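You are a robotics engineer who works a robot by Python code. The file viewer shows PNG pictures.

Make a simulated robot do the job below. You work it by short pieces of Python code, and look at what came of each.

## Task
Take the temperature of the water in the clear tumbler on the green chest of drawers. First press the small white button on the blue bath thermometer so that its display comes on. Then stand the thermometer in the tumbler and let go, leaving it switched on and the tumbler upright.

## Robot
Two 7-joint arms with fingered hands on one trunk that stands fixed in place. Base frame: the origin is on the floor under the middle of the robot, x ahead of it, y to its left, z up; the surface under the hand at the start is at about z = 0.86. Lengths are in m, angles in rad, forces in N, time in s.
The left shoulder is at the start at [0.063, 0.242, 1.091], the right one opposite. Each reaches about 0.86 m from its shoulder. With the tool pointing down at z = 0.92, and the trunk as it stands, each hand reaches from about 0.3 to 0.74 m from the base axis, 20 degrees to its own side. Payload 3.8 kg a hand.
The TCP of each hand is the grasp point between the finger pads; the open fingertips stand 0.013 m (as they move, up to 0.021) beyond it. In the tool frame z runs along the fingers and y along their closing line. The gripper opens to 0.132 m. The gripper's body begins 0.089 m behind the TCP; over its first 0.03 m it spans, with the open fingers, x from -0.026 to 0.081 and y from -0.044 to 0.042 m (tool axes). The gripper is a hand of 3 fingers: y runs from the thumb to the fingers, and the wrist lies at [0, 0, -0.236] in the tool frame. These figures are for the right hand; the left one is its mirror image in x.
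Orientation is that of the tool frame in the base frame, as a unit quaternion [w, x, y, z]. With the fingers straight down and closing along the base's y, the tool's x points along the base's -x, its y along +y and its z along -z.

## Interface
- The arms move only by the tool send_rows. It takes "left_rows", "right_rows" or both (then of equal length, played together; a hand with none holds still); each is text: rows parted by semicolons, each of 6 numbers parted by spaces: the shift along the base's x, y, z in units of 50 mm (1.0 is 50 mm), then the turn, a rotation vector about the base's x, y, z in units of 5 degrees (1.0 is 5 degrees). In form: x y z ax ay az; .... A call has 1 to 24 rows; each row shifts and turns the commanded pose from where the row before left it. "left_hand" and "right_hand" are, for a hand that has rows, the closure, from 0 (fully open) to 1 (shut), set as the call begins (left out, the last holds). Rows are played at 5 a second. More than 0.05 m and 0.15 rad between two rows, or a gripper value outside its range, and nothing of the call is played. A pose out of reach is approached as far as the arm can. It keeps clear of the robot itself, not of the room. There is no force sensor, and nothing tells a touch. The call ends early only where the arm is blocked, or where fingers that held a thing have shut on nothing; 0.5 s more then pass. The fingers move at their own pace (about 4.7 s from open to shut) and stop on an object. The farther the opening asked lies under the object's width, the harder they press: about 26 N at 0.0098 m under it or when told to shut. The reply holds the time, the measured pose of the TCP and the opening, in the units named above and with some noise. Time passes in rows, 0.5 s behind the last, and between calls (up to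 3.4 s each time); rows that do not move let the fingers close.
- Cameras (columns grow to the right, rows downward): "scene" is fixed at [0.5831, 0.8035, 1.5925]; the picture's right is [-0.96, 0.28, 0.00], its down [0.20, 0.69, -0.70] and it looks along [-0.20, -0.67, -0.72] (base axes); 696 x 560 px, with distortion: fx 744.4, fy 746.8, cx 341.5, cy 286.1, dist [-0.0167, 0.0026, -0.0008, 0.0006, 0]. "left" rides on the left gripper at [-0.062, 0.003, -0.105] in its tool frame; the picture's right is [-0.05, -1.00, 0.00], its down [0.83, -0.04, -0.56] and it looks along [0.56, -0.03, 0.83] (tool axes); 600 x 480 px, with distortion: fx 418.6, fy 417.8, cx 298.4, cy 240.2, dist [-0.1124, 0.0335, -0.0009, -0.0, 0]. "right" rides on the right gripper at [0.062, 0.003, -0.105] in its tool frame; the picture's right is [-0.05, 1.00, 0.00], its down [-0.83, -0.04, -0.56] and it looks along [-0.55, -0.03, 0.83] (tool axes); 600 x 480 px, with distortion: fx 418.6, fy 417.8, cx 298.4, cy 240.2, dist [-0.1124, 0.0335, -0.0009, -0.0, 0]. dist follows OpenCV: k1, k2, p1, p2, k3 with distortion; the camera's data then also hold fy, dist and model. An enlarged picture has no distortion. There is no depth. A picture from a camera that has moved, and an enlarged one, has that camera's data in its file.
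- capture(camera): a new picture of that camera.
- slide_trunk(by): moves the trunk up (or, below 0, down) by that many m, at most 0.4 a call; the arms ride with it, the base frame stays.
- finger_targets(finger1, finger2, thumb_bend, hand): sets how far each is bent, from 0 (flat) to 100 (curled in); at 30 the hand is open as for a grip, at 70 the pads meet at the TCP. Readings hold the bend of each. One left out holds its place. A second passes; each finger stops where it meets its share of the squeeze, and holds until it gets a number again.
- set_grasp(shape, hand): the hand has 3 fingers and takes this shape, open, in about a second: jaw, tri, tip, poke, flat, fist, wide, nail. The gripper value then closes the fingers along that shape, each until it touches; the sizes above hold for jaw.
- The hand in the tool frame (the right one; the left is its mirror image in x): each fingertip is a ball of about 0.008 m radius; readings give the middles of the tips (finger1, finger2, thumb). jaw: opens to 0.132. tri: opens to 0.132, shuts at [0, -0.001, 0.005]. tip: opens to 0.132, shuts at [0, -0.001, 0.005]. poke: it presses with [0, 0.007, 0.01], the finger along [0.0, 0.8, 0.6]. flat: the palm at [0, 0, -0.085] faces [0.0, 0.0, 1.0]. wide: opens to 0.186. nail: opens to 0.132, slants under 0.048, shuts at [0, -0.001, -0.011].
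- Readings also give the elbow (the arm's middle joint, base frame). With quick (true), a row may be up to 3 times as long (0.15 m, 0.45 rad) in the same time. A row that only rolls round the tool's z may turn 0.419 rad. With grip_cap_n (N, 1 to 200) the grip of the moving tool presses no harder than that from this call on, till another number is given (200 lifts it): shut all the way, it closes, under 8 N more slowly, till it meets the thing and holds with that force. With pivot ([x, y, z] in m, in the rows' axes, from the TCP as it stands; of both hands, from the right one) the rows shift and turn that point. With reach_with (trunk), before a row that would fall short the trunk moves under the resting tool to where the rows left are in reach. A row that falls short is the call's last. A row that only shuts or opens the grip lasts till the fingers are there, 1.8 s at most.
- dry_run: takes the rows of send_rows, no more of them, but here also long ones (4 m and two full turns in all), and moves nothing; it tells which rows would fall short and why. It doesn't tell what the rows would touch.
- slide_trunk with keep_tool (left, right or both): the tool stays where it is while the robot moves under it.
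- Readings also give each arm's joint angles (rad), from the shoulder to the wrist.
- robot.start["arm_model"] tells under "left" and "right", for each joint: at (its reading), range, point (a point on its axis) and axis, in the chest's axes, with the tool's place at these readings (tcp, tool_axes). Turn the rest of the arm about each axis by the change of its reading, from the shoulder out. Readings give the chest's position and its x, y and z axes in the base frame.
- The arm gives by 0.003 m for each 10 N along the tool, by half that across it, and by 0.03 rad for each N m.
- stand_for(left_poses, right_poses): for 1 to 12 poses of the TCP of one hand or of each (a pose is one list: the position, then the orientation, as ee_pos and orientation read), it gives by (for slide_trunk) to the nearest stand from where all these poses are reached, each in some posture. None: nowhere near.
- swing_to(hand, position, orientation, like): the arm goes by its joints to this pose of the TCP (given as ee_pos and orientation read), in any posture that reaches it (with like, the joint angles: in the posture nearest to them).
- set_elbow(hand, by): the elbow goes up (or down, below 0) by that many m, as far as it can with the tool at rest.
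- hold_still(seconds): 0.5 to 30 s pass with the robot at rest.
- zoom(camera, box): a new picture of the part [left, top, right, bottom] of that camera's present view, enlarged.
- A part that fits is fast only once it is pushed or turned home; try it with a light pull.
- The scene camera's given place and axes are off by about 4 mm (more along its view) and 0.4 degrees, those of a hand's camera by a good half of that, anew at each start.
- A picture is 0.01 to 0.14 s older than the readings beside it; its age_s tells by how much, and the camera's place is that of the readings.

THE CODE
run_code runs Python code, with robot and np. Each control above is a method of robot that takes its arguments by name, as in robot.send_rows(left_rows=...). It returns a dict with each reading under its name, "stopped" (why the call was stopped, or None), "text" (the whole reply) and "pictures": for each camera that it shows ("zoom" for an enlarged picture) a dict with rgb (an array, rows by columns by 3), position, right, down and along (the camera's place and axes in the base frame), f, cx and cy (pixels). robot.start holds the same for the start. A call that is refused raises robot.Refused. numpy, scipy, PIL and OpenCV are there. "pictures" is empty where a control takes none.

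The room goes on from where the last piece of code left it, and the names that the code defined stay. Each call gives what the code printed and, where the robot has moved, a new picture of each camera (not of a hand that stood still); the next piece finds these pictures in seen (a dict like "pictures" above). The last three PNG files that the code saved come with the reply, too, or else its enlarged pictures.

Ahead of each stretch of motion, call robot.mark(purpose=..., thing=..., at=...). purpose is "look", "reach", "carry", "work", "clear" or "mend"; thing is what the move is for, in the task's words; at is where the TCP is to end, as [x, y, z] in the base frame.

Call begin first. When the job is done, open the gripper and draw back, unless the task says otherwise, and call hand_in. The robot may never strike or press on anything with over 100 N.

Request:
begin()

```text
The code runs in /workdir/runs/start0.
time_s: 0.0
left_ee_pos: [0.3005, 0.3197, 1.2126]
left_orientation: [0.001, -0.001, 1.0, -0.001]
left_grip_width: 0.1319
left_shape: jaw
left_bend: [30.0, 30.0, 30.0]
left_fingertips: [[-0.0121, 0.0743, 0.0046], [0.012, 0.0742, 0.0041], [0.0002, -0.0753, 0.0042]]
left_joint angles: [0.583, 2.255, 0.597, 1.777, -0.674, 2.005, -0.822]
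left_elbow: [0.0969, 0.4855, 1.3024]
right_ee_pos: [0.4375, 0.044, 1.1301]
right_orientation: [-0.001, 0.001, 1.0, 0.0]
right_grip_width: 0.1318
right_shape: jaw
right_bend: [30.0, 30.0, 30.0]
right_fingertips: [[0.0128, 0.0737, 0.0051], [-0.0123, 0.074, 0.0051], [0.0002, -0.0754, 0.0038]]
right_joint angles: [2.29, 0.536, -0.958, 1.368, 1.848, -2.011, -0.106]
right_elbow: [0.3781, -0.2153, 1.2319]
trunk travel left (down, up): [-0.4, 0.082]
chest position: [0.0334, 0.0001, 1.1018]
chest axes: [[0.9148, -0.0002, -0.4039], [0.0002, 1.0, 0.0], [0.4039, -0.0001, 0.9148]]
at 0 s; pictures: scene, right, left
```

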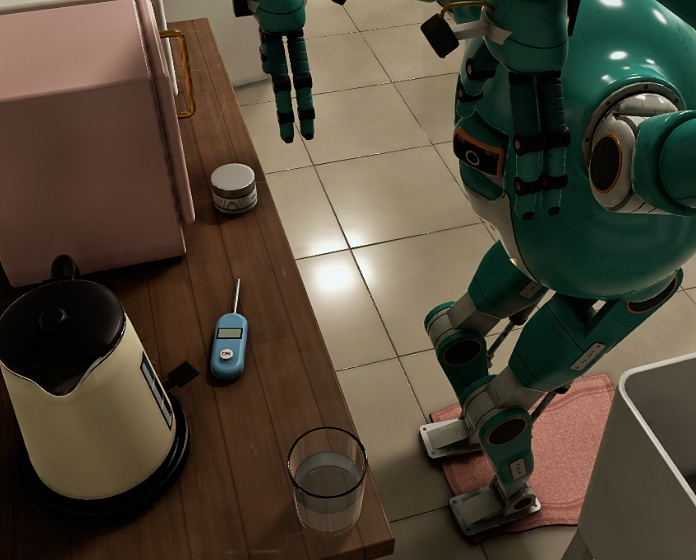

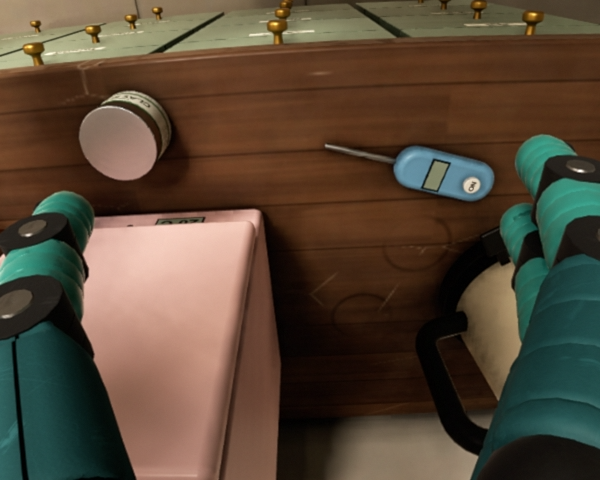

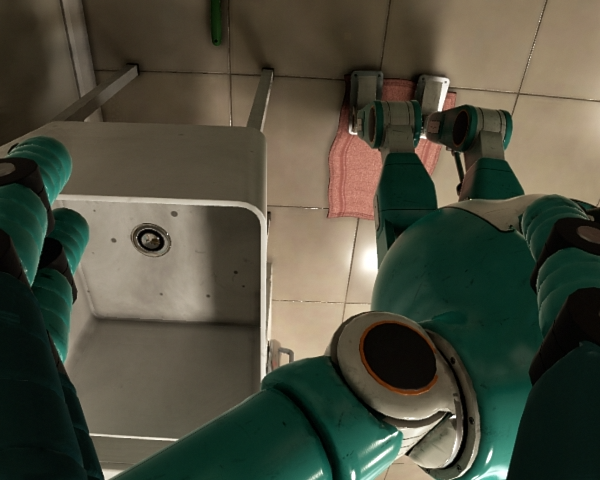

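```python
import json, cv2
from PIL import Image
s=robot.start
print(s.keys())
for k,v in s['pictures'].items():
    print(k,{a:b for a,b in v.items() if a!='rgb'})
print(json.dumps(s['arm_model'],default=lambda o:o.tolist()))
z1=robot.zoom(camera='scene',box=[170,265,290,395])
z2=robot.zoom(camera='scene',box=[260,415,400,555])
z3=robot.zoom(camera='right',box=[315,110,515,230])
for z in (z1,z2,z3):
    print({a:(b if a!='rgb' else b.shape) for a,b in z['pictures']['zoom'].items()})
```

```text
dict_keys(['stopped', 'text', 'time_s', 'left_ee_pos', 'left_orientation', 'left_grip_width', 'left_shape', 'left_bend', 'left_fingertips', 'left_joint angles', 'left_elbow', 'right_ee_pos', 'right_orientation', 'right_grip_width', 'right_shape', 'right_bend', 'right_fingertips', 'right_joint angles', 'right_elbow', 'trunk travel left (down, up)', 'chest position', 'chest axes', 'pictures', 'arm_model'])
scene {'position': array([0.5831, 0.8035, 1.5925]), 'right': array([-0.9595,  0.2816,  0.    ]), 'down': array([ 0.2016,  0.6871, -0.698 ]), 'along': array([-0.1965, -0.6698, -0.7161]), 'f': 744.4, 'cx': 341.5, 'cy': 286.1, 'fy': 746.8, 'dist': array([-0.0167,  0.0026, -0.0008,  0.0006,  0.    ]), 'model': 'radial', 'age_s': 0.112}
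right {'position': array([0.3746, 0.0483, 1.234 ]), 'right': array([0.0538, 0.9986, 0.001 ]), 'down': array([ 0.8296, -0.0452,  0.5565]), 'along': array([ 0.5557, -0.029 , -0.8308]), 'f': 418.6, 'cx': 298.4, 'cy': 240.2, 'fy': 417.8, 'dist': array([-0.1124,  0.0335, -0.0009, -0.    ,  0.    ]), 'model': 'radial', 'age_s': 0.045}
left {'position': array([0.3645, 0.3244, 1.3186]), 'right': array([ 0.0532, -0.9986,  0.002 ]), 'down': array([-0.8305, -0.0431,  0.5555]), 'along': array([-0.5546, -0.0312, -0.8315]), 'f': 418.6, 'cx': 298.4, 'cy': 240.2, 'fy': 417.8, 'dist': array([-0.1124,  0.0335, -0.0009, -0.    ,  0.    ]), 'model': 'radial', 'age_s': 0.027}
{"left": {"at": [0.58242, 2.25479, 0.59673, 1.77709, -0.67387, 2.00486, -0.8217], "range": [[-1.15192, 2.96706], [-0.40143, 2.56563], [-2.56563, 2.56563], [0.03491, 2.51327], [-2.86234, 2.86234], [-2.00713, 2.00713], [-3.00197, 3.00197]], "point": [[0.02, 0.1739, 0.0], [0.0312, 0.2419, 0.0032], [0.0113, 0.3186, 0.0586], [-0.0232, 0.4839, 0.2112], [0.0149, 0.4454, 0.2949], [0.1036, 0.3205, 0.4272], [0.1258, 0.3205, 0.3769]], "axis": [[0.0, -0.9553, -0.2955], [0.8352, -0.1625, 0.5254], [0.206, -0.7933, -0.5729], [0.8911, 0.394, -0.2251], [-0.4379, 0.6169, -0.654], [0.6221, 0.7331, 0.2749], [-0.4047, 0.0006, 0.9145]], "slides": [false, false, false, false, false, false, false], "tcp": [0.1992, 0.3204, 0.2111], "tool_axes": [[-0.9145, -0.0012, -0.4047], [-0.0008, 1.0, -0.001], [0.4047, -0.0006, -0.9145]]}, "right": {"at": [2.2904, 0.53512, -0.95871, 1.36851, 1.84761, -2.0101, -0.10559], "range": [[-1.15192, 2.96706], [-0.40143, 2.56563], [-2.56563, 2.56563], [0.03491, 2.51327], [-2.86234, 2.86234], [-2.00713, 2.00713], [-3.00197, 3.00197]], "point": [[0.02, -0.1739, 0.0], [0.0353, -0.2329, 0.0323], [0.1061, -0.2361, 0.0982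], [0.2642, -0.2162, 0.2607], [0.2788, -0.137, 0.3195], [0.2619, 0.0451, 0.4062], [0.2842, 0.0451, 0.3559]], "axis": [[0.0, -0.9553, 0.2955], [0.659, -0.2223, -0.7185], [0.7314, -0.0331, 0.6811], [-0.6401, -0.3779, 0.6689], [-0.0835, 0.8997, 0.4284], [0.9096, -0.1068, 0.4015], [0.4039, 0.0004, -0.9148]], "slides": [false, false, false, false, false, false, false], "tcp": [0.3574, 0.0452, 0.19], "tool_axes": [[-0.9148, 0.0013, -0.4039], [0.001, 1.0, 0.0009], [0.4039, 0.0004, -0.9148]]}}
{'position': array([0.5831, 0.8035, 1.5925]), 'right': array([-0.9595,  0.2816,  0.    ]), 'down': array([ 0.2016,  0.6871, -0.698 ]), 'along': array([-0.1965, -0.6698, -0.7161]), 'f': 3222.6, 'cx': 831.2, 'cy': 90.8, 'age_s': 0.112, 'rgb': (562, 696, 3)}
{'position': array([0.5831, 0.8035, 1.5925]), 'right': array([-0.9595,  0.2816,  0.    ]), 'down': array([ 0.2016,  0.6871, -0.698 ]), 'along': array([-0.1965, -0.6698, -0.7161]), 'f': 2980.5, 'cx': 394.4, 'cy': -514.8, 'age_s': 0.112, 'rgb': (562, 696, 3)}
{'position': array([0.3746, 0.0483, 1.234 ]), 'right': array([0.0538, 0.9986, 0.001 ]), 'down': array([ 0.8296, -0.0452,  0.5565]), 'along': array([ 0.5557, -0.029 , -0.8308]), 'f': 1203.5, 'cx': -47.8, 'cy': 448.8, 'age_s': 0.045, 'rgb': (479, 600, 3)}
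at 0 s; pictures: 002_zoom.png, 003_zoom.png, 004_zoom.png
```

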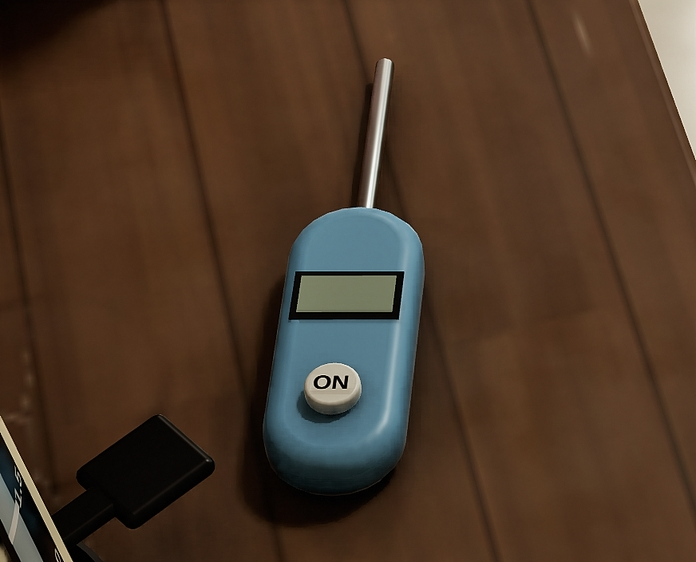

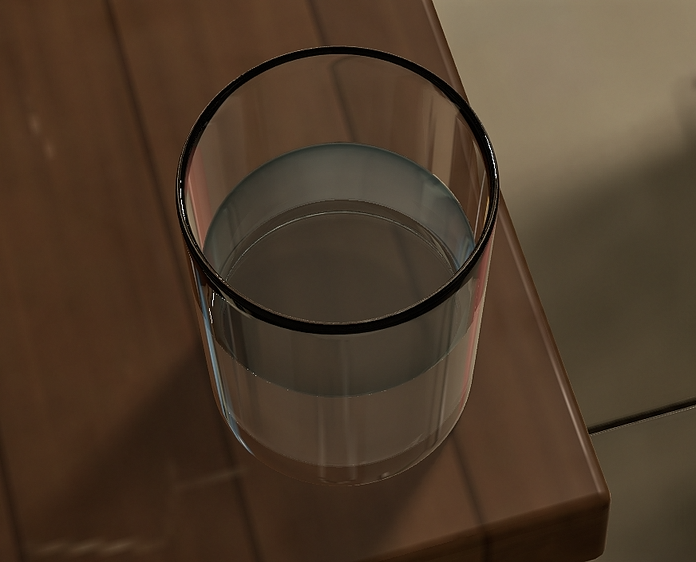

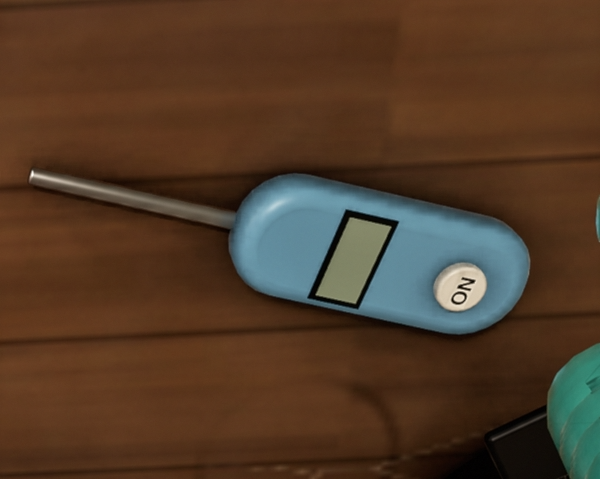

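```python
def ray(p,u,v):
    if 'dist' in p:
        K=np.array([[p['f'],0,p['cx']],[0,p.get('fy',p['f']),p['cy']],[0,0,1.]])
        x,y=cv2.undistortPoints(np.array([[[u,v]]],float),K,np.array(p['dist'],float))[0,0]
    else:
        x,y=(u-p['cx'])/p['f'],(v-p['cy'])/p['f']
    d=np.array(p['right'])*x+np.array(p['down'])*y+np.array(p['along'])
    return np.array(p['position'],float),d/np.linalg.norm(d)
def proj(p,X):
    X=np.atleast_2d(X)-np.array(p['position'])
    c=np.stack([X@np.array(p['right']),X@np.array(p['down']),X@np.array(p['along'])],1)
    K=np.array([[p['f'],0,p['cx']],[0,p.get('fy',p['f']),p['cy']],[0,0,1.]])
    return cv2.projectPoints(c.astype(float),np.zeros(3),np.zeros(3),K,np.array(p.get('dist',np.zeros(5)),float))[0][:,0]
def tri(*rs):
    A=np.zeros((3,3));b=np.zeros(3)
    for o,d in rs:
        M=np.eye(3)-np.outer(d,d);A+=M;b+=M@o
    X=np.linalg.solve(A,b)
    return X,[np.linalg.norm(np.cross(X-o,d)) for o,d in rs]
def onz(r,z):
    o,d=r;return o+d*(z-o[2])/d[2]
np.set_printoptions(precision=4,suppress=True)
A=z1['pictures']['zoom'];G=z2['pictures']['zoom'];B=z3['pictures']['zoom']
S0=s['pictures']['scene'];R0=s['pictures']['right']
pts={'btn':((332,383),(462,290)),'tip':((385,61),(32,177)),
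'd1':((295,271),(308,299)),'d2':((404,271),(346,210)),'d3':((398,320),(399,221)),'d4':((289,320),(359,309)),'root':((366,208),(234,220))}
T={}
for k,(a,b) in pts.items():
    T[k]=tri(ray(A,*a),ray(B,*b));print(k,*T[k])
print('jar',tri(ray(S0,232,177),ray(R0,118,143)))
for uv in [(393,541),(330,370),(270,196),(208,20)]:
    print(uv,onz(ray(S0,*uv),0.86))
for uv in [(20,72),(300,46),(580,37)]:
    print(uv,onz(ray(R0,*uv),0.86))
z4=robot.zoom(camera='scene',box=[0,230,250,540])
z5=robot.zoom(camera='scene',box=[0,0,350,300])
z6=robot.zoom(camera='scene',box=[400,0,696,250])
```

```text
btn [0.5574 0.206  0.8785] [np.float64(0.0016222627910898251), np.float64(0.0016222627910895536)]
tip [0.5172 0.0673 0.8632] [np.float64(0.0016679479417022111), np.float64(0.0016679479417021986)]
d1 [0.5601 0.1574 0.8744] [np.float64(0.0016003581377432789), np.float64(0.0016003581377430365)]
d2 [0.5293 0.1662 0.8739] [np.float64(0.0016675814842535533), np.float64(0.0016675814842535067)]
d3 [0.5345 0.1838 0.8732] [np.float64(0.001523528515879847), np.float64(0.0015235285158799628)]
d4 [0.5651 0.1751 0.8737] [np.float64(0.0016697096125717827), np.float64(0.0016697096125716006)]
root [0.5344 0.1322 0.8671] [np.float64(0.0010373519130515564), np.float64(0.0010373519130514948)]
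jar (array([ 0.4886, -0.1092,  0.9027]), [np.float64(0.0008788461814762427), np.float64(0.0008788461814764703)])
(393, 541) [0.4343 0.4851 0.86  ]
(330, 370) [0.4365 0.2532 0.86  ]
(270, 196) [ 0.434  -0.1004  0.86  ]
(208, 20) [ 0.4326 -0.7115  0.86  ]
(20, 72) [ 0.4315 -0.2022  0.86  ]
(300, 46) [0.4297 0.0471 0.86  ]
(580, 37) [0.4289 0.287  0.86  ]
at 0 s; pictures: 005_zoom.png, 006_zoom.png, 007_zoom.png
```

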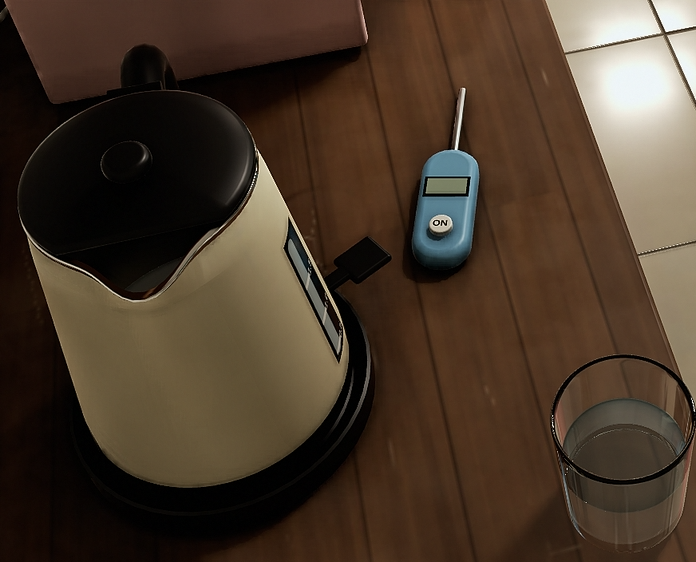

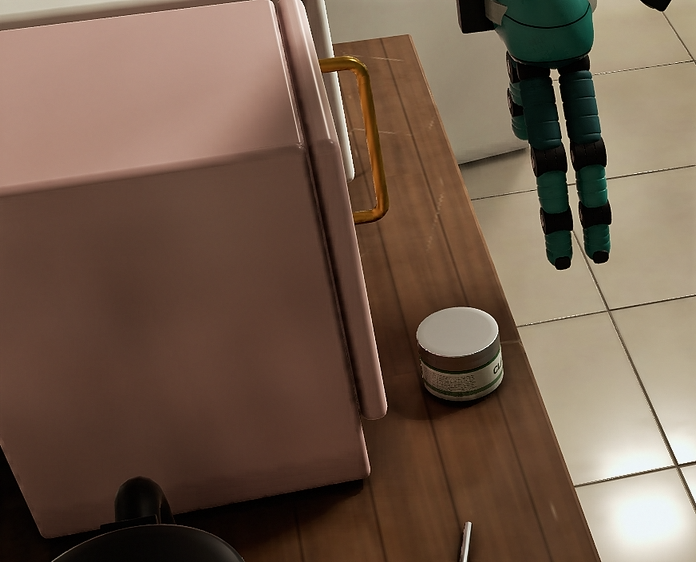

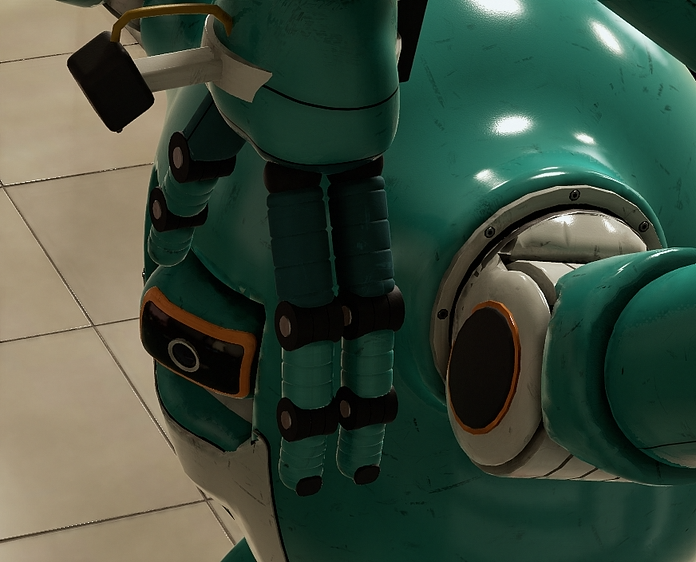

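```python
from scipy.optimize import least_squares
def circ(c,r,z,n=720):
    t=np.linspace(0,2*np.pi,n);return np.stack([c[0]+r*np.cos(t),c[1]+r*np.sin(t),np.full(n,z)],1)
rim=[(338,46),(177,190),(499,185),(338,334),(230,81),(450,85),(225,293),(455,290)]
bot=[(345,486),(290,478),(400,473),(250,453),(440,447)]
wat=[(338,143),(340,396),(250,174),(430,176),(260,375),(420,372)]
def res(q,zt):
    x,y,r,h,rb,hw=q
    o=[]
    for P,(rr,zz) in ((rim,(r,zt+h)),(bot,(rb,zt)),(wat,(rb+(r-rb)*hw/h-0.003,zt+hw))):
        uv=proj(G,circ((x,y),rr,zz,3000))
        o+= [np.min(np.linalg.norm(uv-np.array(p),axis=1)) for p in P]
    return o
for zt in (0.85,0.855,0.86):
    r=least_squares(res,[0.49,0.44,0.04,0.09,0.037,0.05],args=(zt,),x_scale=0.01,diff_step=1e-3);print(zt,r.x,np.round(r.fun,1))
    r=least_squares(lambda q:res([q[0],q[1],q[2],q[3],q[2],q[4]],zt),[0.49,0.44,0.04,0.09,0.05],x_scale=0.01,diff_step=1e-3);print('  cyl',r.x,np.round(r.fun,1))
K=z4['pictures']['zoom']
for uv in [(365,236),(391,257),(359,283),(333,260)]:
    print('lever',onz(ray(K,*uv),0.88),onz(ray(K,*uv),0.90))
print('lever corner',tri(ray(A,160,414),ray(B,486,435)))
for z in (1.04,1.07,1.1):
    print('lid',z,onz(ray(K,126,158),z+0.02),onz(ray(K,257,160),z),onz(ray(K,18,200),z))
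print('base',onz(ray(K,373,370),0.87),onz(ray(K,72,430),0.87),onz(ray(K,210,525),0.87))
# thermometer outline
for uv in [(330,495),(263,425),(410,430),(425,265),(288,260)]:
    print('A',onz(ray(A,*uv),0.865))
for uv in [(229,240),(530,268),(300,174),(490,217),(265,294),(455,334)]:
    print('B',onz(ray(B,*uv),0.865))
M=z5['pictures']['zoom']
print('micro',onz(ray(M,366,480),0.86),tri(ray(M,335,143),ray(R0,260,211)))
```

```text
0.85 [0.4854 0.4201 0.0407 0.0863 0.0377 0.0461] [0.5 2.2 1.3 1.  2.  0.2 1.2 1.8 0.8 1.3 0.1 1.1 0.1 1.5 0.1 0.6 2.3 0.5
 0.2]
  cyl [0.4847 0.4173 0.0404 0.0815 0.0411] [2.3 0.3 1.1 3.4 3.9 1.9 1.3 4.2 1.7 1.5 0.2 2.8 1.7 1.3 2.8 2.2 5.2 2.5
 3.1]
0.855 [0.4861 0.4228 0.0404 0.0858 0.0375 0.0459] [0.4 2.2 1.4 1.  1.9 0.3 1.1 1.8 0.6 1.1 0.2 1.3 0.2 1.5 0.2 0.7 2.3 0.6
 0.1]
  cyl [0.4853 0.4199 0.0401 0.0809 0.0408] [2.2 0.2 1.  3.3 3.9 1.8 1.2 4.2 1.6 1.4 0.1 2.8 1.8 1.2 2.8 2.2 5.1 2.4
 3.1]
0.86 [0.4868 0.4258 0.0402 0.0861 0.0369 0.0466] [0.2 2.4 1.6 1.1 1.5 0.7 1.1 1.8 0.2 0.9 0.4 1.2 0.2 1.6 0.9 0.8 2.1 1.4
 0.6]
  cyl [0.4859 0.4224 0.0399 0.0802 0.0402] [2.1 0.2 0.8 3.2 3.8 1.6 1.2 4.  2.  1.8 0.4 2.5 1.6 1.2 2.9 2.2 5.2 2.5
 3.2]
lever [0.6068 0.205  0.88  ] [0.6062 0.2218 0.9   ]
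lever [0.5927 0.2276 0.88  ] [0.5925 0.2438 0.9   ]
lever [0.6161 0.243  0.88  ] [0.6151 0.2587 0.9   ]
lever [0.63   0.2193 0.88  ] [0.6287 0.2357 0.9   ]
lever corner (array([0.6049, 0.2169, 0.8942]), [np.float64(0.001072535399938552), np.float64(0.0010725353999382061)])
lid 1.04 [0.7152 0.2677 1.06  ] [0.651  0.2694 1.04  ] [0.7762 0.2626 1.04  ]
lid 1.07 [0.7077 0.2979 1.09  ] [0.6474 0.2984 1.07  ] [0.7657 0.2919 1.07  ]
lid 1.1 [0.7003 0.3281 1.12  ] [0.6437 0.3274 1.1   ] [0.7553 0.3213 1.1   ]
base [0.6173 0.3051 0.87  ] [0.7984 0.2962 0.87  ] [0.7221 0.3827 0.87  ]
A [0.5632 0.2355 0.865 ]
A [0.5772 0.2054 0.865 ]
A [0.5371 0.2191 0.865 ]
A [0.5207 0.1587 0.865 ]
A [0.5597 0.1452 0.865 ]
B [0.5434 0.1313 0.865 ]
B [0.5591 0.2329 0.865 ]
B [0.5217 0.1523 0.865 ]
B [0.5399 0.2159 0.865 ]
B [0.564 0.145 0.865]
B [0.583  0.2122 0.865 ]
micro [ 0.582  -0.0022  0.86  ] (array([0.5101, 0.0094, 1.1092]), [np.float64(0.05929581276905296), np.float64(0.059295812769053054)])
at 0 s; pictures: none, as the robot has not moved
```

```python
from scipy.spatial.transform import Rotation as Rot, Slerp
def q2R(q): return Rot.from_quat([q[1],q[2],q[3],q[0]])
def R2q(R): x,y,z,w=R.as_quat(); return [w,x,y,z]
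def rowtxt(poses):
    out=[]
    for (p0,r0),(p1,r1) in zip(poses[:-1],poses[1:]):
        d=(np.array(p1)-np.array(p0))/0.05; w=np.degrees((r1*r0.inv()).as_rotvec())/5
        out.append(' '.join('%.4f'%v for v in [*d,*w]))
    return '; '.join(out)
print('handle',tri(ray(S0,64,263),ray(R0,466,430)))
tip=T['tip'][0]; btn=T['btn'][0]
a=btn-tip;a[2]=0;a/=np.linalg.norm(a);yaw=np.arctan2(a[1],a[0]);print(a,np.degrees(yaw))
Rd=Rot.from_matrix(np.diag([-1,1,-1.]))
def ori(yaw,pitch=0): return Rot.from_euler('z',yaw)*Rot.from_euler('y',-pitch)*Rd
print(ori(0,np.radians(55)).as_matrix())
p0=np.array(s['left_ee_pos']);r0=q2R(s['left_orientation'])
g=tip+a*0.132
for fy in (0,20,40):
    P=[(p0,r0),([btn[0],btn[1],0.95],ori(yaw)),([btn[0],btn[1],0.888],ori(yaw)),([g[0],g[1],0.93],ori(yaw)),([g[0],g[1],0.879],ori(yaw)),([g[0]-0.02,g[1]+0.02,1.0],ori(yaw)),([0.51,0.424,1.10],ori(np.radians(fy),np.radians(68))),([0.525,0.424,0.98],ori(np.radians(fy),np.radians(56)))]
    print(fy,robot.dry_run(left_rows=rowtxt(P))['text'])
```

```text
handle (array([0.7062, 0.1727, 1.0414]), [np.float64(0.0009062144317098276), np.float64(0.0009062144317097093)])
[0.2786 0.9604 0.    ] 73.82142070117084
[[-0.5736  0.      0.8192]
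 [ 0.      1.      0.    ]
 [-0.8192  0.     -0.5736]]
0 left hand would fall short: row 1, 2, 3, 4, 5, 6 (row 1: joint 2 at its end (1 is at the shoulder); short by 0.064 m and 0.209 rad; another posture of the arm reaches the last pose; with reach_with the robot looks for a place from which the rows are in reach)
left fingertips at the last pose, as now bent (base frame): [[0.536, 0.499, 0.988], [0.523, 0.499, 0.968], [0.529, 0.35, 0.979]]
20 left hand would fall short: row 1, 2, 3, 4, 5, 6 (row 1: joint 2 at its end (1 is at the shoulder); short by 0.064 m and 0.209 rad; another posture of the arm reaches the last pose; with reach_with the robot looks for a place from which the rows are in reach)
left fingertips at the last pose, as now bent (base frame): [[0.51, 0.498, 0.988], [0.498, 0.493, 0.968], [0.554, 0.355, 0.979]]
40 left hand would fall short: row 1, 2, 3, 4, 5, 6 (row 1: joint 2 at its end (1 is at the shoulder); short by 0.064 m and 0.209 rad; another posture of the arm reaches the last pose; with reach_with the robot looks for a place from which the rows are in reach)
left fingertips at the last pose, as now bent (base frame): [[0.486, 0.488, 0.988], [0.476, 0.48, 0.968], [0.576, 0.369, 0.979]]
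at 0 s; pictures: scene
```

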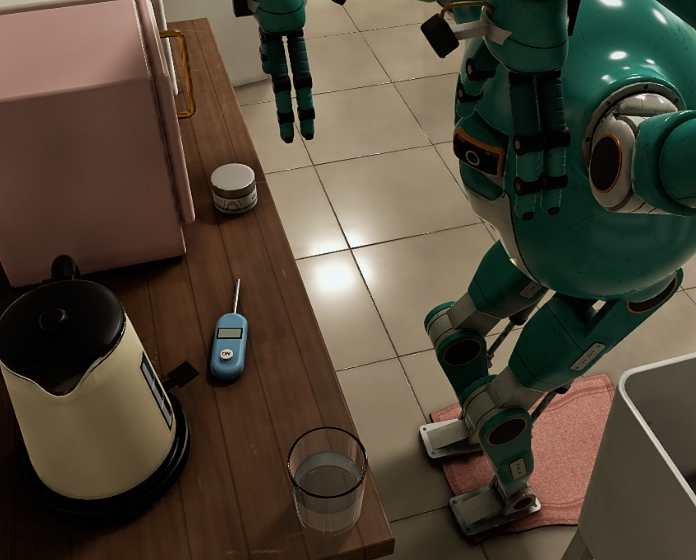

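```python
AM=s['arm_model'];Cp=np.array(s['chest position']);Ca=np.array(s['chest axes']).T
def fk(side,q):
    m=AM[side];R=np.eye(3);t=np.zeros(3);pts=[]
    for i in range(7):
        p=np.array(m['point'][i]);ax=np.array(m['axis'][i]);ax=ax/np.linalg.norm(ax)
        pts.append(Cp+Ca@(R@p+t))
        Ri=Rot.from_rotvec(ax*(q[i]-m['at'][i])).as_matrix()
        t=t+R@(p-Ri@p);R=R@Ri
    return Cp+Ca@(R@np.array(m['tcp'])+t),Rot.from_matrix(Ca@R@np.array(m['tool_axes']).T),np.array(pts)
for side in ('left','right'):
    p,r,pts_=fk(side,s[side+'_joint angles']);print(p,np.round(R2q(r),3),pts_[3])
def ik(side,p,r,q0,w=0.003):
    lo,hi=np.array(AM[side]['range']).T
    def f(q):
        pp,rr,_=fk(side,q);return np.r_[pp-p,0.3*(rr*r.inv()).as_rotvec(),w*(q-q0)]
    o=least_squares(f,np.clip(q0,lo+1e-3,hi-1e-3),bounds=(lo,hi));return o.x,np.linalg.norm(o.fun[:6])
rng=np.random.default_rng(0)
lo,hi=np.array(AM['left']['range']).T
for name,(p,r) in {'above':(np.array([btn[0],btn[1],0.95]),ori(yaw)),'place':(np.array([0.525,0.424,0.98]),ori(0.3,np.radians(56)))}.items():
    print(name);sol=[]
    for i in range(25):
        q,e=ik('left',p,r,np.array(s['left_joint angles']) if i==0 else rng.uniform(lo,hi))
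        if e<0.002: sol.append(q)
    for q in sorted(sol,key=lambda q:(q[5]>0,q[1])): print(np.round(q,2),fk('left',q)[2][3])
```

```text
[0.3009 0.3204 1.2147] [ 0.001 -0.     1.    -0.   ] [0.0975 0.4839 1.3044]
[0.4373 0.0447 1.1315] [-0.     0.001  1.     0.   ] [ 0.3804 -0.2165  1.2335]
above
[ 2.11 -0.34  1.54  1.55 -1.48 -1.88  2.1 ] [0.3316 0.0312 1.0977]
[ 2.26 -0.33  1.77  1.55 -1.61 -1.74  2.09] [0.3257 0.0243 1.134 ]
[ 1.59  0.92 -0.65  1.54  1.38 -2.01 -2.56] [0.3587 0.3941 1.0654]
[ 1.59  0.92 -0.65  1.54  1.38 -2.01 -2.56] [0.3587 0.3942 1.0652]
[ 1.59  0.92 -0.65  1.54  1.38 -2.01 -2.56] [0.3587 0.3942 1.0653]
[ 2.05 -0.33  1.44  1.55  1.71  1.94 -1.04] [0.3342 0.0362 1.0827]
[ 1.98 -0.32  1.33  1.55  1.78  2.01 -1.02] [0.3371 0.0433 1.0661]
[ 2.62 -0.14  2.37  1.54  1.16  1.35 -0.96] [0.312  0.0442 1.2402]
[ 2.71  0.88 -2.57  1.54 -0.62  1.01  0.21] [0.3155 0.3157 1.3234]
[ 1.59  0.92 -0.65  1.54 -1.76  2.01  0.58] [0.3587 0.3942 1.0656]
[ 2.06  1.14 -1.46  1.55 -1.33  1.54  0.57] [0.3399 0.4114 1.1879]
[ 2.19  1.14 -1.66  1.55 -1.24  1.45  0.54] [0.3356 0.4048 1.2139]
place
[ 2.84  0.4   2.57  2.34 -0.52 -0.9  -0.82] [0.3021 0.1896 1.3507]
[ 0.74  0.57  0.49  2.33  0.31 -1.84  1.84] [0.2052 0.3984 0.8461]
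[ 0.65  0.76  0.41  2.33  0.43 -1.76  2.06] [0.1788 0.4512 0.8735]
[ 0.65  0.77  0.4   2.33  0.44 -1.75  2.07] [0.1776 0.4533 0.875 ]
[ 0.63  0.81  0.39  2.33  0.46 -1.73  2.11] [0.1726 0.4634 0.8827]
[ 0.45  1.24  0.26  2.31  0.64 -1.48  2.52] [0.13   0.5403 0.9859]
[-0.01  1.79  0.4   2.28  0.71 -1.08  3.  ] [0.109  0.5552 1.157 ]
[ 1.29 -0.08  1.02  2.36  2.86  1.85 -2.27] [0.3123 0.1678 0.8898]
[ 1.29 -0.08  1.01  2.36  2.86  1.85 -2.26] [0.3122 0.168  0.8896]
[2.6  0.09 2.33 2.35 2.53 1.14 2.74] [0.3393 0.1098 1.2659]
[2.84 0.4  2.57 2.34 2.62 0.9  2.31] [0.3019 0.1901 1.351 ]
[ 0.76  0.53  0.51  2.33 -2.86  1.85 -1.35] [0.2113 0.386  0.842 ]
[ 0.53  1.03  0.32  2.32 -2.57  1.61 -0.81] [0.1479 0.5101 0.9317]
[-0.36  1.86  0.7   2.27 -2.45  1.03 -0.06] [0.1111 0.5488 1.1798]
[-0.65  1.88  0.96  2.25 -2.46  1.01 -0.05] [0.1114 0.5465 1.1867]
[ 1.59  1.98 -1.32  2.37 -2.49  0.99  0.  ] [0.1139 0.5438 1.2001]
[ 2.18  1.98 -1.92  2.36 -2.53  1.01 -0.03] [0.1128 0.5462 1.1916]
[ 0.59  2.07 -0.36  2.32 -2.47  0.9   0.13] [0.1182 0.5278 1.2338]
[ 0.19  2.57 -0.26  2.3  -2.78  0.62  0.82] [0.1549 0.4242 1.3415]
at 0 s; pictures: none, as the robot has not moved
```

```python
q0=np.array(s['left_joint angles'])
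pA=np.array([btn[0],btn[1],0.935])
for seed in ([2.06,1.14,-1.46,1.55,-1.33,1.54,0.57],[1.85,1.1,-1.15,1.55,-1.5,1.7,0.57]):
    qA,e=ik('left',pA,ori(yaw),np.array(seed));print(qA,e)
    for t in np.linspace(0,1,11):
        p,r,J=fk('left',q0+(qA-q0)*t);print(round(t,1),p,r.as_matrix()[:,2],'wrist',J[5],'elb',J[3])
for fy in (0,20,40,60,74):
    q=qA.copy()
    P=[(pA,ori(yaw)),(np.array([0.53,0.22,1.0]),ori(yaw)),(np.array([0.50,0.43,1.10]),ori(np.radians(fy),np.radians(68))),(np.array([0.52,0.44,0.98]),ori(np.radians(fy),np.radians(56)))]
    for (pa,ra),(pb,rb) in zip(P[:-1],P[1:]):
        sl=Slerp([0,1],Rot.concatenate([ra,rb]))
        for t in np.linspace(0,1,8)[1:]:
            q,e=ik('left',pa+(pb-pa)*t,sl(t),q)
        print(fy,np.round(q,2),round(e,4),fk('left',q)[2][3])
```

```text
[ 2.0363  1.1386 -1.4698  1.5629 -1.346   1.5131  0.5758] 2.0530302861657568e-06
0.0 [0.3009 0.3204 1.2147] [ 0.0017 -0.0003 -1.    ] wrist [0.3005 0.3204 1.451 ] elb [0.0975 0.4839 1.3044]
0.1 [0.3258 0.3514 1.1954] [ 0.0383 -0.1157 -0.9926] wrist [0.3168 0.3787 1.4299] elb [0.0973 0.5082 1.2734]
0.2 [0.3535 0.3732 1.1679] [ 0.0593 -0.2151 -0.9748] wrist [0.3395 0.424  1.3983] elb [0.1067 0.5266 1.2411]
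0.3 [0.3839 0.3824 1.1344] [ 0.0619 -0.2943 -0.9537] wrist [0.3693 0.452  1.3598] elb [0.125  0.5379 1.2102]
0.4 [0.4159 0.3778 1.0978] [ 0.047  -0.3492 -0.9359] wrist [0.4048 0.4602 1.319 ] elb [0.1511 0.5416 1.1831]
0.5 [0.4475 0.3598 1.061 ] [ 0.0186 -0.3753 -0.9267] wrist [0.4431 0.4484 1.28  ] elb [0.1831 0.5373 1.1621]
0.6 [0.4765 0.3312 1.0264] [-0.0158 -0.369  -0.9293] wrist [0.4803 0.4183 1.246 ] elb [0.2184 0.5251 1.1488]
0.7 [0.5014 0.2963 0.9955] [-0.0462 -0.3274 -0.9438] wrist [0.5124 0.3736 1.2185] elb [0.2545 0.5055 1.1442]
0.8 [0.5221 0.2605 0.9692] [-0.0609 -0.2497 -0.9664] wrist [0.5365 0.3195 1.1975] elb [0.2885 0.4793 1.1486]
0.9 [0.5399 0.2291 0.9484] [-0.0483 -0.1385 -0.9892] wrist [0.5513 0.2617 1.1822] elb [0.3181 0.4478 1.1615]
1.0 [0.5574 0.206  0.935 ] [-0.  0. -1.] wrist [0.5575 0.206  1.1713] elb [0.3411 0.4121 1.182 ]
[ 1.8315  1.0975 -1.149   1.5593 -1.4932  1.6804  0.601 ] 2.2100475255914653e-06
0.0 [0.3009 0.3204 1.2147] [ 0.0017 -0.0003 -1.    ] wrist [0.3005 0.3204 1.451 ] elb [0.0975 0.4839 1.3044]
0.1 [0.3248 0.3536 1.1964] [ 0.0394 -0.0979 -0.9944] wrist [0.3156 0.3768 1.4314] elb [0.0988 0.5084 1.2729]
0.2 [0.351  0.3783 1.1698] [ 0.0609 -0.1815 -0.9815] wrist [0.3366 0.4212 1.4018] elb [0.1085 0.5269 1.2399]
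0.3 [0.3797 0.3915 1.137 ] [ 0.0648 -0.2482 -0.9665] wrist [0.3644 0.4502 1.3654] elb [0.1263 0.5386 1.2075]
0.4 [0.4103 0.3916 1.1008] [ 0.0524 -0.2949 -0.9541] wrist [0.3979 0.4613 1.3262] elb [0.1512 0.5428 1.1781]
0.5 [0.4413 0.3785 1.0639] [ 0.0276 -0.3179 -0.9477] wrist [0.4349 0.4536 1.2878] elb [0.1818 0.5392 1.1534]
0.6 [0.4711 0.3538 1.0289] [-0.0035 -0.3136 -0.9496] wrist [0.4719 0.4278 1.2533] elb [0.2162 0.5279 1.135 ]
0.7 [0.4979 0.3204 0.9976] [-0.0322 -0.2791 -0.9597] wrist [0.5055 0.3863 1.2244] elb [0.2521 0.5091 1.1239]
0.8 [0.5209 0.282  0.971 ] [-0.048  -0.2135 -0.9758] wrist [0.5323 0.3324 1.2016] elb [0.2873 0.4835 1.1206]
0.9 [0.5403 0.2427 0.95  ] [-0.0404 -0.1187 -0.9921] wrist [0.5499 0.2707 1.1844] elb [0.3196 0.452  1.125 ]
1.0 [0.5574 0.206  0.935 ] [-0.  0. -1.] wrist [0.5575 0.206  1.1713] elb [0.347  0.4156 1.1366]
0 [ 1.91  1.19 -1.09  1.63 -1.4   1.79  0.63] 0.0 [0.3306 0.4316 1.1665]
0 [ 1.77  2.34 -1.34  2.36 -2.22  0.48 -0.46] 0.0 [0.0003 0.5282 1.221 ]
0 [ 1.69  2.15 -1.52  2.26 -2.36  0.48 -0.4 ] 0.0 [0.0608 0.5418 1.2108]
20 [ 1.91  1.19 -1.09  1.63 -1.4   1.79  0.63] 0.0 [0.3306 0.4316 1.1665]
20 [ 1.8   2.14 -1.24  2.48 -2.41  1.1  -0.06] 0.0 [0.0611 0.5407 1.2142]
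20 [ 1.66  2.   -1.4   2.36 -2.5   1.01  0.02] 0.0 [0.1074 0.5442 1.2009]
40 [ 1.91  1.19 -1.09  1.63 -1.4   1.79  0.63] 0.0 [0.3306 0.4316 1.1665]
40 [ 1.91  1.82 -1.26  2.44 -2.41  1.71  0.14] 0.0 [0.1617 0.5345 1.2012]
40 [ 1.74  1.76 -1.39  2.33 -2.44  1.51  0.25] 0.0 [0.1799 0.5344 1.1811]
60 [ 1.91  1.19 -1.09  1.63 -1.4   1.79  0.63] 0.0 [0.3306 0.4316 1.1665]
60 [ 2.39  1.55 -1.81  2.26 -2.27  2.01  0.44] 0.0 [0.2335 0.4896 1.2395]
60 [ 2.19  1.52 -1.87  2.16 -2.25  1.74  0.57] 0.0 [0.2481 0.4928 1.2103]
74 [ 1.91  1.19 -1.09  1.63 -1.4   1.79  0.63] 0.0 [0.3306 0.4316 1.1665]
74 [ 2.63  1.34 -2.16  2.06 -2.02  2.01  0.68] 0.0 [0.2624 0.4393 1.2867]
74 [ 2.41  1.33 -2.16  1.99 -2.01  1.74  0.78] 0.0 [0.2841 0.4468 1.2471]
at 0 s; pictures: none, as the robot has not moved
```

```python
qA,e=ik('left',pA,ori(yaw),np.array([1.95,1.13,-1.3,1.55,-1.42,1.6,0.58]))
robot.mark(purpose='reach',thing='small white button on the blue bath thermometer',at=pA.tolist())
r1=robot.set_grasp(shape='poke',hand='left');print(r1['text'])
r=robot.swing_to(hand='left',position=pA.tolist(),orientation=[float(v) for v in R2q(ori(yaw))],like=qA.tolist());print(r['text'])
```

```text
time_s: 1.6
left_ee_pos: [0.3004, 0.3198, 1.2126]
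left_orientation: [0.0, -0.001, 1.0, -0.001]
left_grip_width: 0.0
left_shape: poke
left_bend: [73.0, 73.0, 100.0]
left_fingertips: [[-0.0121, 0.0139, -0.019], [0.0117, 0.0148, -0.0195], [0.0002, 0.0265, -0.0149]]
left_joint angles: [0.583, 2.255, 0.597, 1.777, -0.674, 2.005, -0.822]
left_elbow: [0.0969, 0.4855, 1.3024]
right_ee_pos: [0.4375, 0.0441, 1.1301]
right_orientation: [-0.001, 0.001, 1.0, 0.0]
right_grip_width: 0.1318
right_shape: jaw
right_bend: [30.0, 30.0, 30.0]
right_fingertips: [[0.0128, 0.0737, 0.0051], [-0.0123, 0.074, 0.0051], [0.0002, -0.0754, 0.0038]]
right_joint angles: [2.29, 0.536, -0.958, 1.368, 1.848, -2.011, -0.106]
right_elbow: [0.3804, -0.2151, 1.2339]
trunk travel left (down, up): [-0.4, 0.082]
chest position: [0.0334, 0.0001, 1.1018]
chest axes: [[0.9148, 0.0, -0.4039], [0.0, 1.0, 0.0], [0.4039, 0.0, 0.9148]]
time_s: 5.5
left_ee_pos: [0.5564, 0.2062, 0.9353]
left_orientation: [0.0, -0.6, 0.8, -0.001]
left_grip_width: 0.0
left_shape: poke
left_bend: [72.0, 72.0, 100.0]
left_fingertips: [[-0.0113, 0.0198, -0.0225], [0.0122, 0.019, -0.023], [0.0001, 0.0275, -0.0206]]
left_joint angles: [1.955, 1.131, -1.34, 1.564, -1.403, 1.58, 0.586]
left_elbow: [0.3435, 0.4141, 1.1656]
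right_ee_pos: [0.4375, 0.044, 1.1297]
right_orientation: [-0.001, 0.001, 1.0, 0.0]
right_grip_width: 0.1318
right_shape: jaw
right_bend: [30.0, 30.0, 30.0]
right_fingertips: [[0.0128, 0.0737, 0.0051], [-0.0123, 0.074, 0.0051], [0.0002, -0.0754, 0.0038]]
right_joint angles: [2.29, 0.536, -0.958, 1.368, 1.848, -2.011, -0.105]
right_elbow: [0.3805, -0.2157, 1.2322]
trunk travel left (down, up): [-0.4, 0.082]
chest position: [0.0334, 0.0001, 1.1016]
chest axes: [[0.9146, 0.0, -0.4043], [0.0001, 1.0, 0.0], [0.4043, 0.0, 0.9146]]
at 6 s; pictures: scene, left
```

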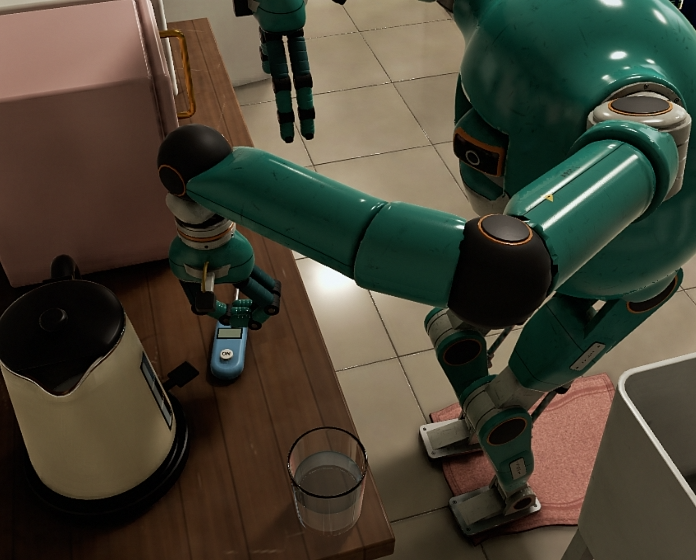

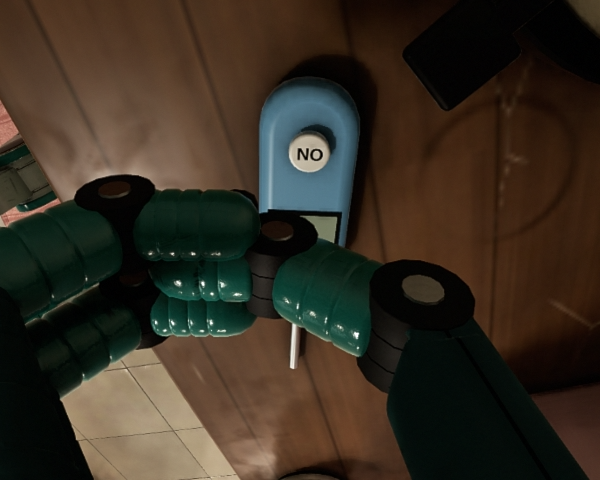

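```python
L1=seen['left'];S1=seen['scene']
za=robot.zoom(camera='scene',box=[170,260,300,390])
zb=robot.zoom(camera='left',box=[200,60,420,260])
zc=robot.zoom(camera='right',box=[340,60,600,300])
print(za['text'])
C=zb['pictures']['zoom']
print(tri(ray(L1,309.5,154),ray(A,332,383),ray(B,462,290)))
print(tri(ray(L1,309.5,154),ray(B,462,290)))
print(tri(ray(L1,309.5,154),ray(A,332,383)))
```

```text
4.33 times; it has an f, cx and cy of its own
(array([0.5589, 0.2047, 0.8784]), [np.float64(0.003755832134588756), np.float64(0.003447766391321609), np.float64(0.0008821445985940302)])
(array([0.5603, 0.2041, 0.8797]), [np.float64(0.002072155402318276), np.float64(0.002072155402318311)])
(array([0.5583, 0.1972, 0.8663]), [np.float64(0.002788904570113854), np.float64(0.002788904570114089)])
at 6 s; pictures: 015_zoom.png, 016_zoom.png, 017_zoom.png
```

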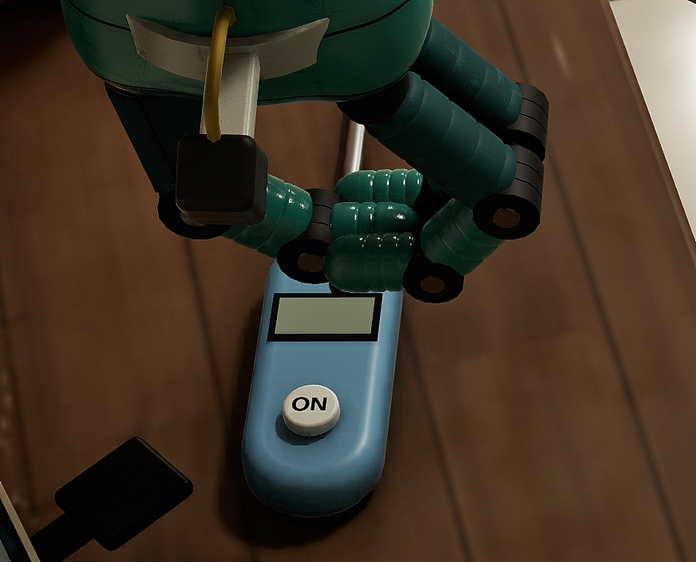

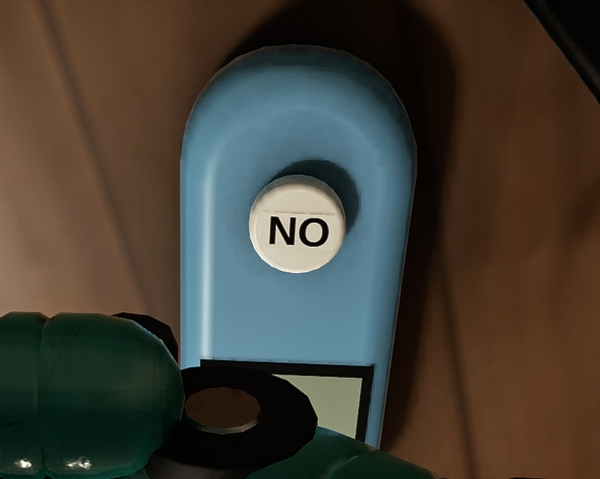

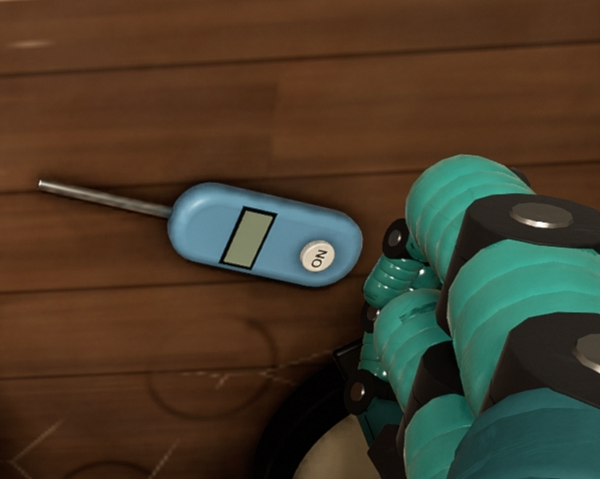

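```python
Z=za['pictures']['zoom'];Zc=zc['pictures']['zoom']
pc=np.array(r['left_ee_pos']);Rc=q2R(r['left_orientation'])
def tool(X): return Rc.inv().apply(X-pc)
for n,(u1,u2,u3) in {'thumb dist':((277,231),(310,262),(372,314)),'finger dist':((114,188),(433,285),None)}.items():
    X,e=tri(ray(L1,*u1),ray(Z,*u2));print(n,tool(X),e)
for n,uv,xs in [('thumb dist',(277,231),(-0.009,-0.011,-0.013)),('finger dist',(114,188),(-0.021,-0.023,-0.025)),('thumb mid',(423,289),(-0.011,-0.013))]:
    o,d=ray(L1,*uv);o=tool(o);d=Rc.inv().apply(d)
    print(n,[o+d*(x-o[0])/d[0] for x in xs])
for n,uv,xs in [('thumb dist',(372,314),(0.011,)),('finger dist',(394,239),(0.023,)),('thumb mid',(358,391),(0.012,))]:
    o,d=ray(Zc,*uv);o=tool(o);d=Rc.inv().apply(d)
    print('R',n,[o+d*(x-o[0])/d[0] for x in xs])
for n,uv,xs in [('thumb dist',(310,262),(-0.011,)),('finger dist',(433,285),(-0.023,)),('finger mid',(506,217),(-0.024,))]:
    o,d=ray(Z,*uv);o=tool(o);d=Rc.inv().apply(d)
    print('S',n,[o+d*(x-o[0])/d[0] for x in xs])
```

```text
thumb dist [0.0086 0.0049 0.0066] [np.float64(0.0003435228029758588), np.float64(0.0003435228029757751)]
finger dist [-0.0169  0.0432 -0.015 ] [np.float64(0.0011451511658256877), np.float64(0.0011451511658256593)]
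thumb dist [array([-0.009 ,  0.0038, -0.0207]), array([-0.011 ,  0.0037, -0.0239]), array([-0.013 ,  0.0036, -0.027 ])]
finger dist [array([-0.021 ,  0.0392, -0.0251]), array([-0.023 ,  0.0373, -0.029 ]), array([-0.025 ,  0.0355, -0.0328])]
thumb mid [array([-0.011 , -0.0256, -0.0427]), array([-0.013 , -0.0246, -0.0451])]
R thumb dist [array([ 0.011 ,  0.0079, -0.0208])]
R finger dist [array([ 0.023 ,  0.0423, -0.0263])]
R thumb mid [array([ 0.012 , -0.0181, -0.0403])]
S thumb dist [array([-0.011 ,  0.0097, -0.0159])]
S finger dist [array([-0.023 ,  0.0437, -0.0204])]
S finger mid [array([-0.024 ,  0.0647, -0.0479])]
at 6 s; pictures: none, as the robot has not moved
```

```python
def show(r):
    print('stopped',r['stopped'],'t',r['time_s'])
    for k in ('left_ee_pos','left_orientation','left_grip_width','left_bend','left_fingertips','left_joint angles','left_elbow','chest position'):print(k,r[k])
    print('tips',np.array(r['left_ee_pos'])+q2R(r['left_orientation']).apply(np.array(r['left_fingertips'])))
cmd=[pA.copy(),ori(yaw)]
def ease(n):
    t=np.linspace(0,1,n+1);return t*t*(3-2*t)
def line(p1,r1,n):
    sl=Slerp([0,1],Rot.concatenate([cmd[1],r1]))
    return [(cmd[0]+(np.array(p1)-cmd[0])*t,sl(t)) for t in ease(n)]
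def play(P,**kw):
    r=robot.send_rows(left_rows=rowtxt(P),**kw);cmd[0]=np.array(P[-1][0]);cmd[1]=P[-1][1];show(r);return r
n_=np.array([a[1],-a[0],0])
btn=np.array([0.5598,0.2043,0.879])
tgt=btn-0.041*n_;tgt[2]=0.915
robot.mark(purpose='mend',thing='small white button on the blue bath thermometer',at=pA.tolist())
r=robot.set_grasp(shape='jaw',hand='left');show(r)
if r['left_grip_width']>0.08:
    robot.mark(purpose='reach',thing='small white button on the blue bath thermometer',at=tgt.tolist())
    r=play(line(tgt,ori(yaw),8),left_hand=0.5)
```

```text
stopped None t 6.4
left_ee_pos [0.5565, 0.2061, 0.9357]
left_orientation [0.001, -0.6, 0.8, -0.001]
left_grip_width 0.1322
left_bend [26.0, 26.0, 30.0]
left_fingertips [[-0.0123, 0.0766, 0.0052], [0.0118, 0.0769, 0.0054], [0.0003, -0.0725, 0.0057]]
left_joint angles [1.955, 1.131, -1.339, 1.564, -1.403, 1.581, 0.586]
left_elbow [0.3423, 0.4129, 1.1646]
chest position [0.0334, 0.0001, 1.1016]
tips [[0.4864 0.2394 0.9303]
 [0.4794 0.2163 0.9301]
 [0.626  0.1855 0.9302]]
stopped None t 8.4
left_ee_pos [0.5207, 0.216, 0.9146]
left_orientation [0.001, -0.6, 0.8, -0.001]
left_grip_width 0.0657
left_bend [51.0, 51.0, 50.0]
left_fingertips [[-0.0121, 0.0394, 0.0047], [0.0124, 0.0396, 0.0043], [0.0001, -0.0433, 0.0045]]
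left_joint angles [1.902, 1.225, -1.335, 1.752, -1.419, 1.531, 0.668]
left_elbow [0.3234, 0.4392, 1.1562]
chest position [0.0334, 0.0001, 1.1016]
tips [[0.4863 0.2386 0.9098]
 [0.4792 0.2152 0.9102]
 [0.5623 0.2038 0.9102]]
at 8 s; pictures: scene, left
```

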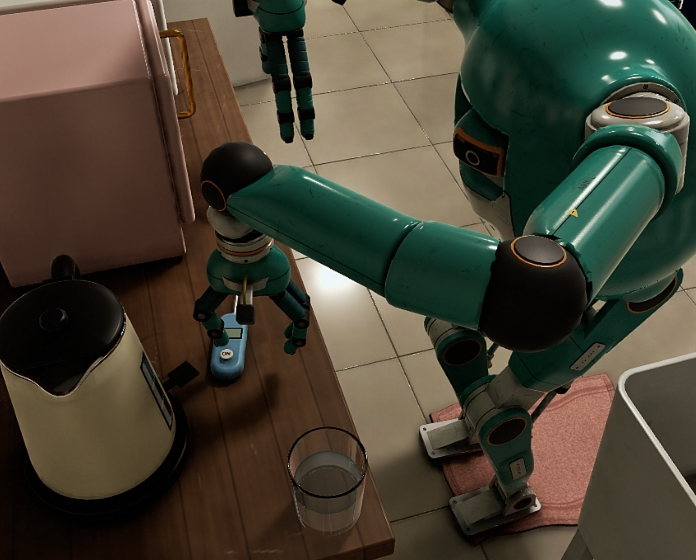

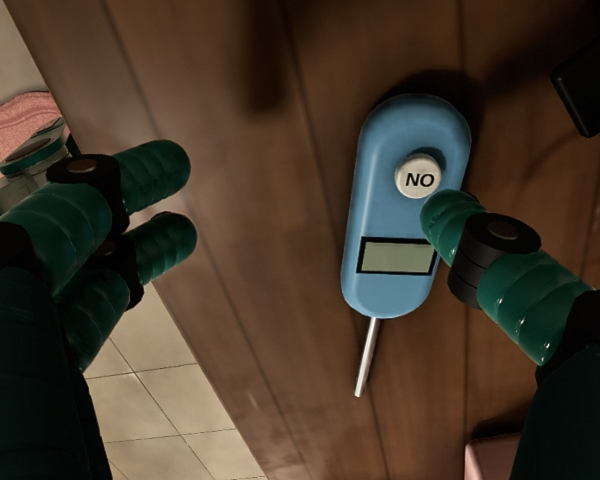

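```python
L2=seen['left']
zb=robot.zoom(camera='left',box=[280,80,560,410]);D=zb['pictures']['zoom']
za=robot.zoom(camera='scene',box=[180,280,320,390]);Z2=za['pictures']['zoom']
print('btn',tri(ray(L1,309.5,154),ray(L2,419.5,179.5)),tri(ray(L1,309.5,154),ray(L2,419.5,179.5),ray(B,462,290)))
print('tip',tri(ray(L1,293.5,368),ray(L2,358,396)),tri(ray(L1,293.5,368),ray(L2,358,396),ray(B,32,177)))
print('d4',tri(ray(L1,342,211.5),ray(L2,438,240)))
tips=np.array(r['left_ee_pos'])+q2R(r['left_orientation']).apply(np.array(r['left_fingertips']))
print(proj(L2,tips),proj(D,tips),proj(Z2,tips))
```

```text
btn (array([0.5626, 0.2053, 0.8844]), [np.float64(0.0006454457896737432), np.float64(0.0006454457896738425)]) (array([0.5614, 0.2041, 0.8801]), [np.float64(0.0012269470983664425), np.float64(0.0022125140081617548), np.float64(0.003112682165778339)])
tip (array([0.5208, 0.0612, 0.8667]), [np.float64(0.00062494352164612), np.float64(0.0006249435216460037)]) (array([0.5199, 0.0652, 0.8687]), [np.float64(0.0020662267556009976), np.float64(0.0014899196009943495), np.float64(0.0033006562103444453)])
d4 (array([0.5702, 0.1708, 0.8751]), [np.float64(0.0003349758123445885), np.float64(0.0003349758123446809)])
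[[161.5    172.6409]
 [170.2066 244.0973]
 [438.5004 222.7265]] [[-38.7496 137.7522]
 [-25.9654 236.9402]
 [344.8132 207.3419]] [[526.7382 325.6669]
 [532.5299 247.4439]
 [187.6069 286.1404]]
at 8 s; pictures: 021_zoom.png, 022_zoom.png
```

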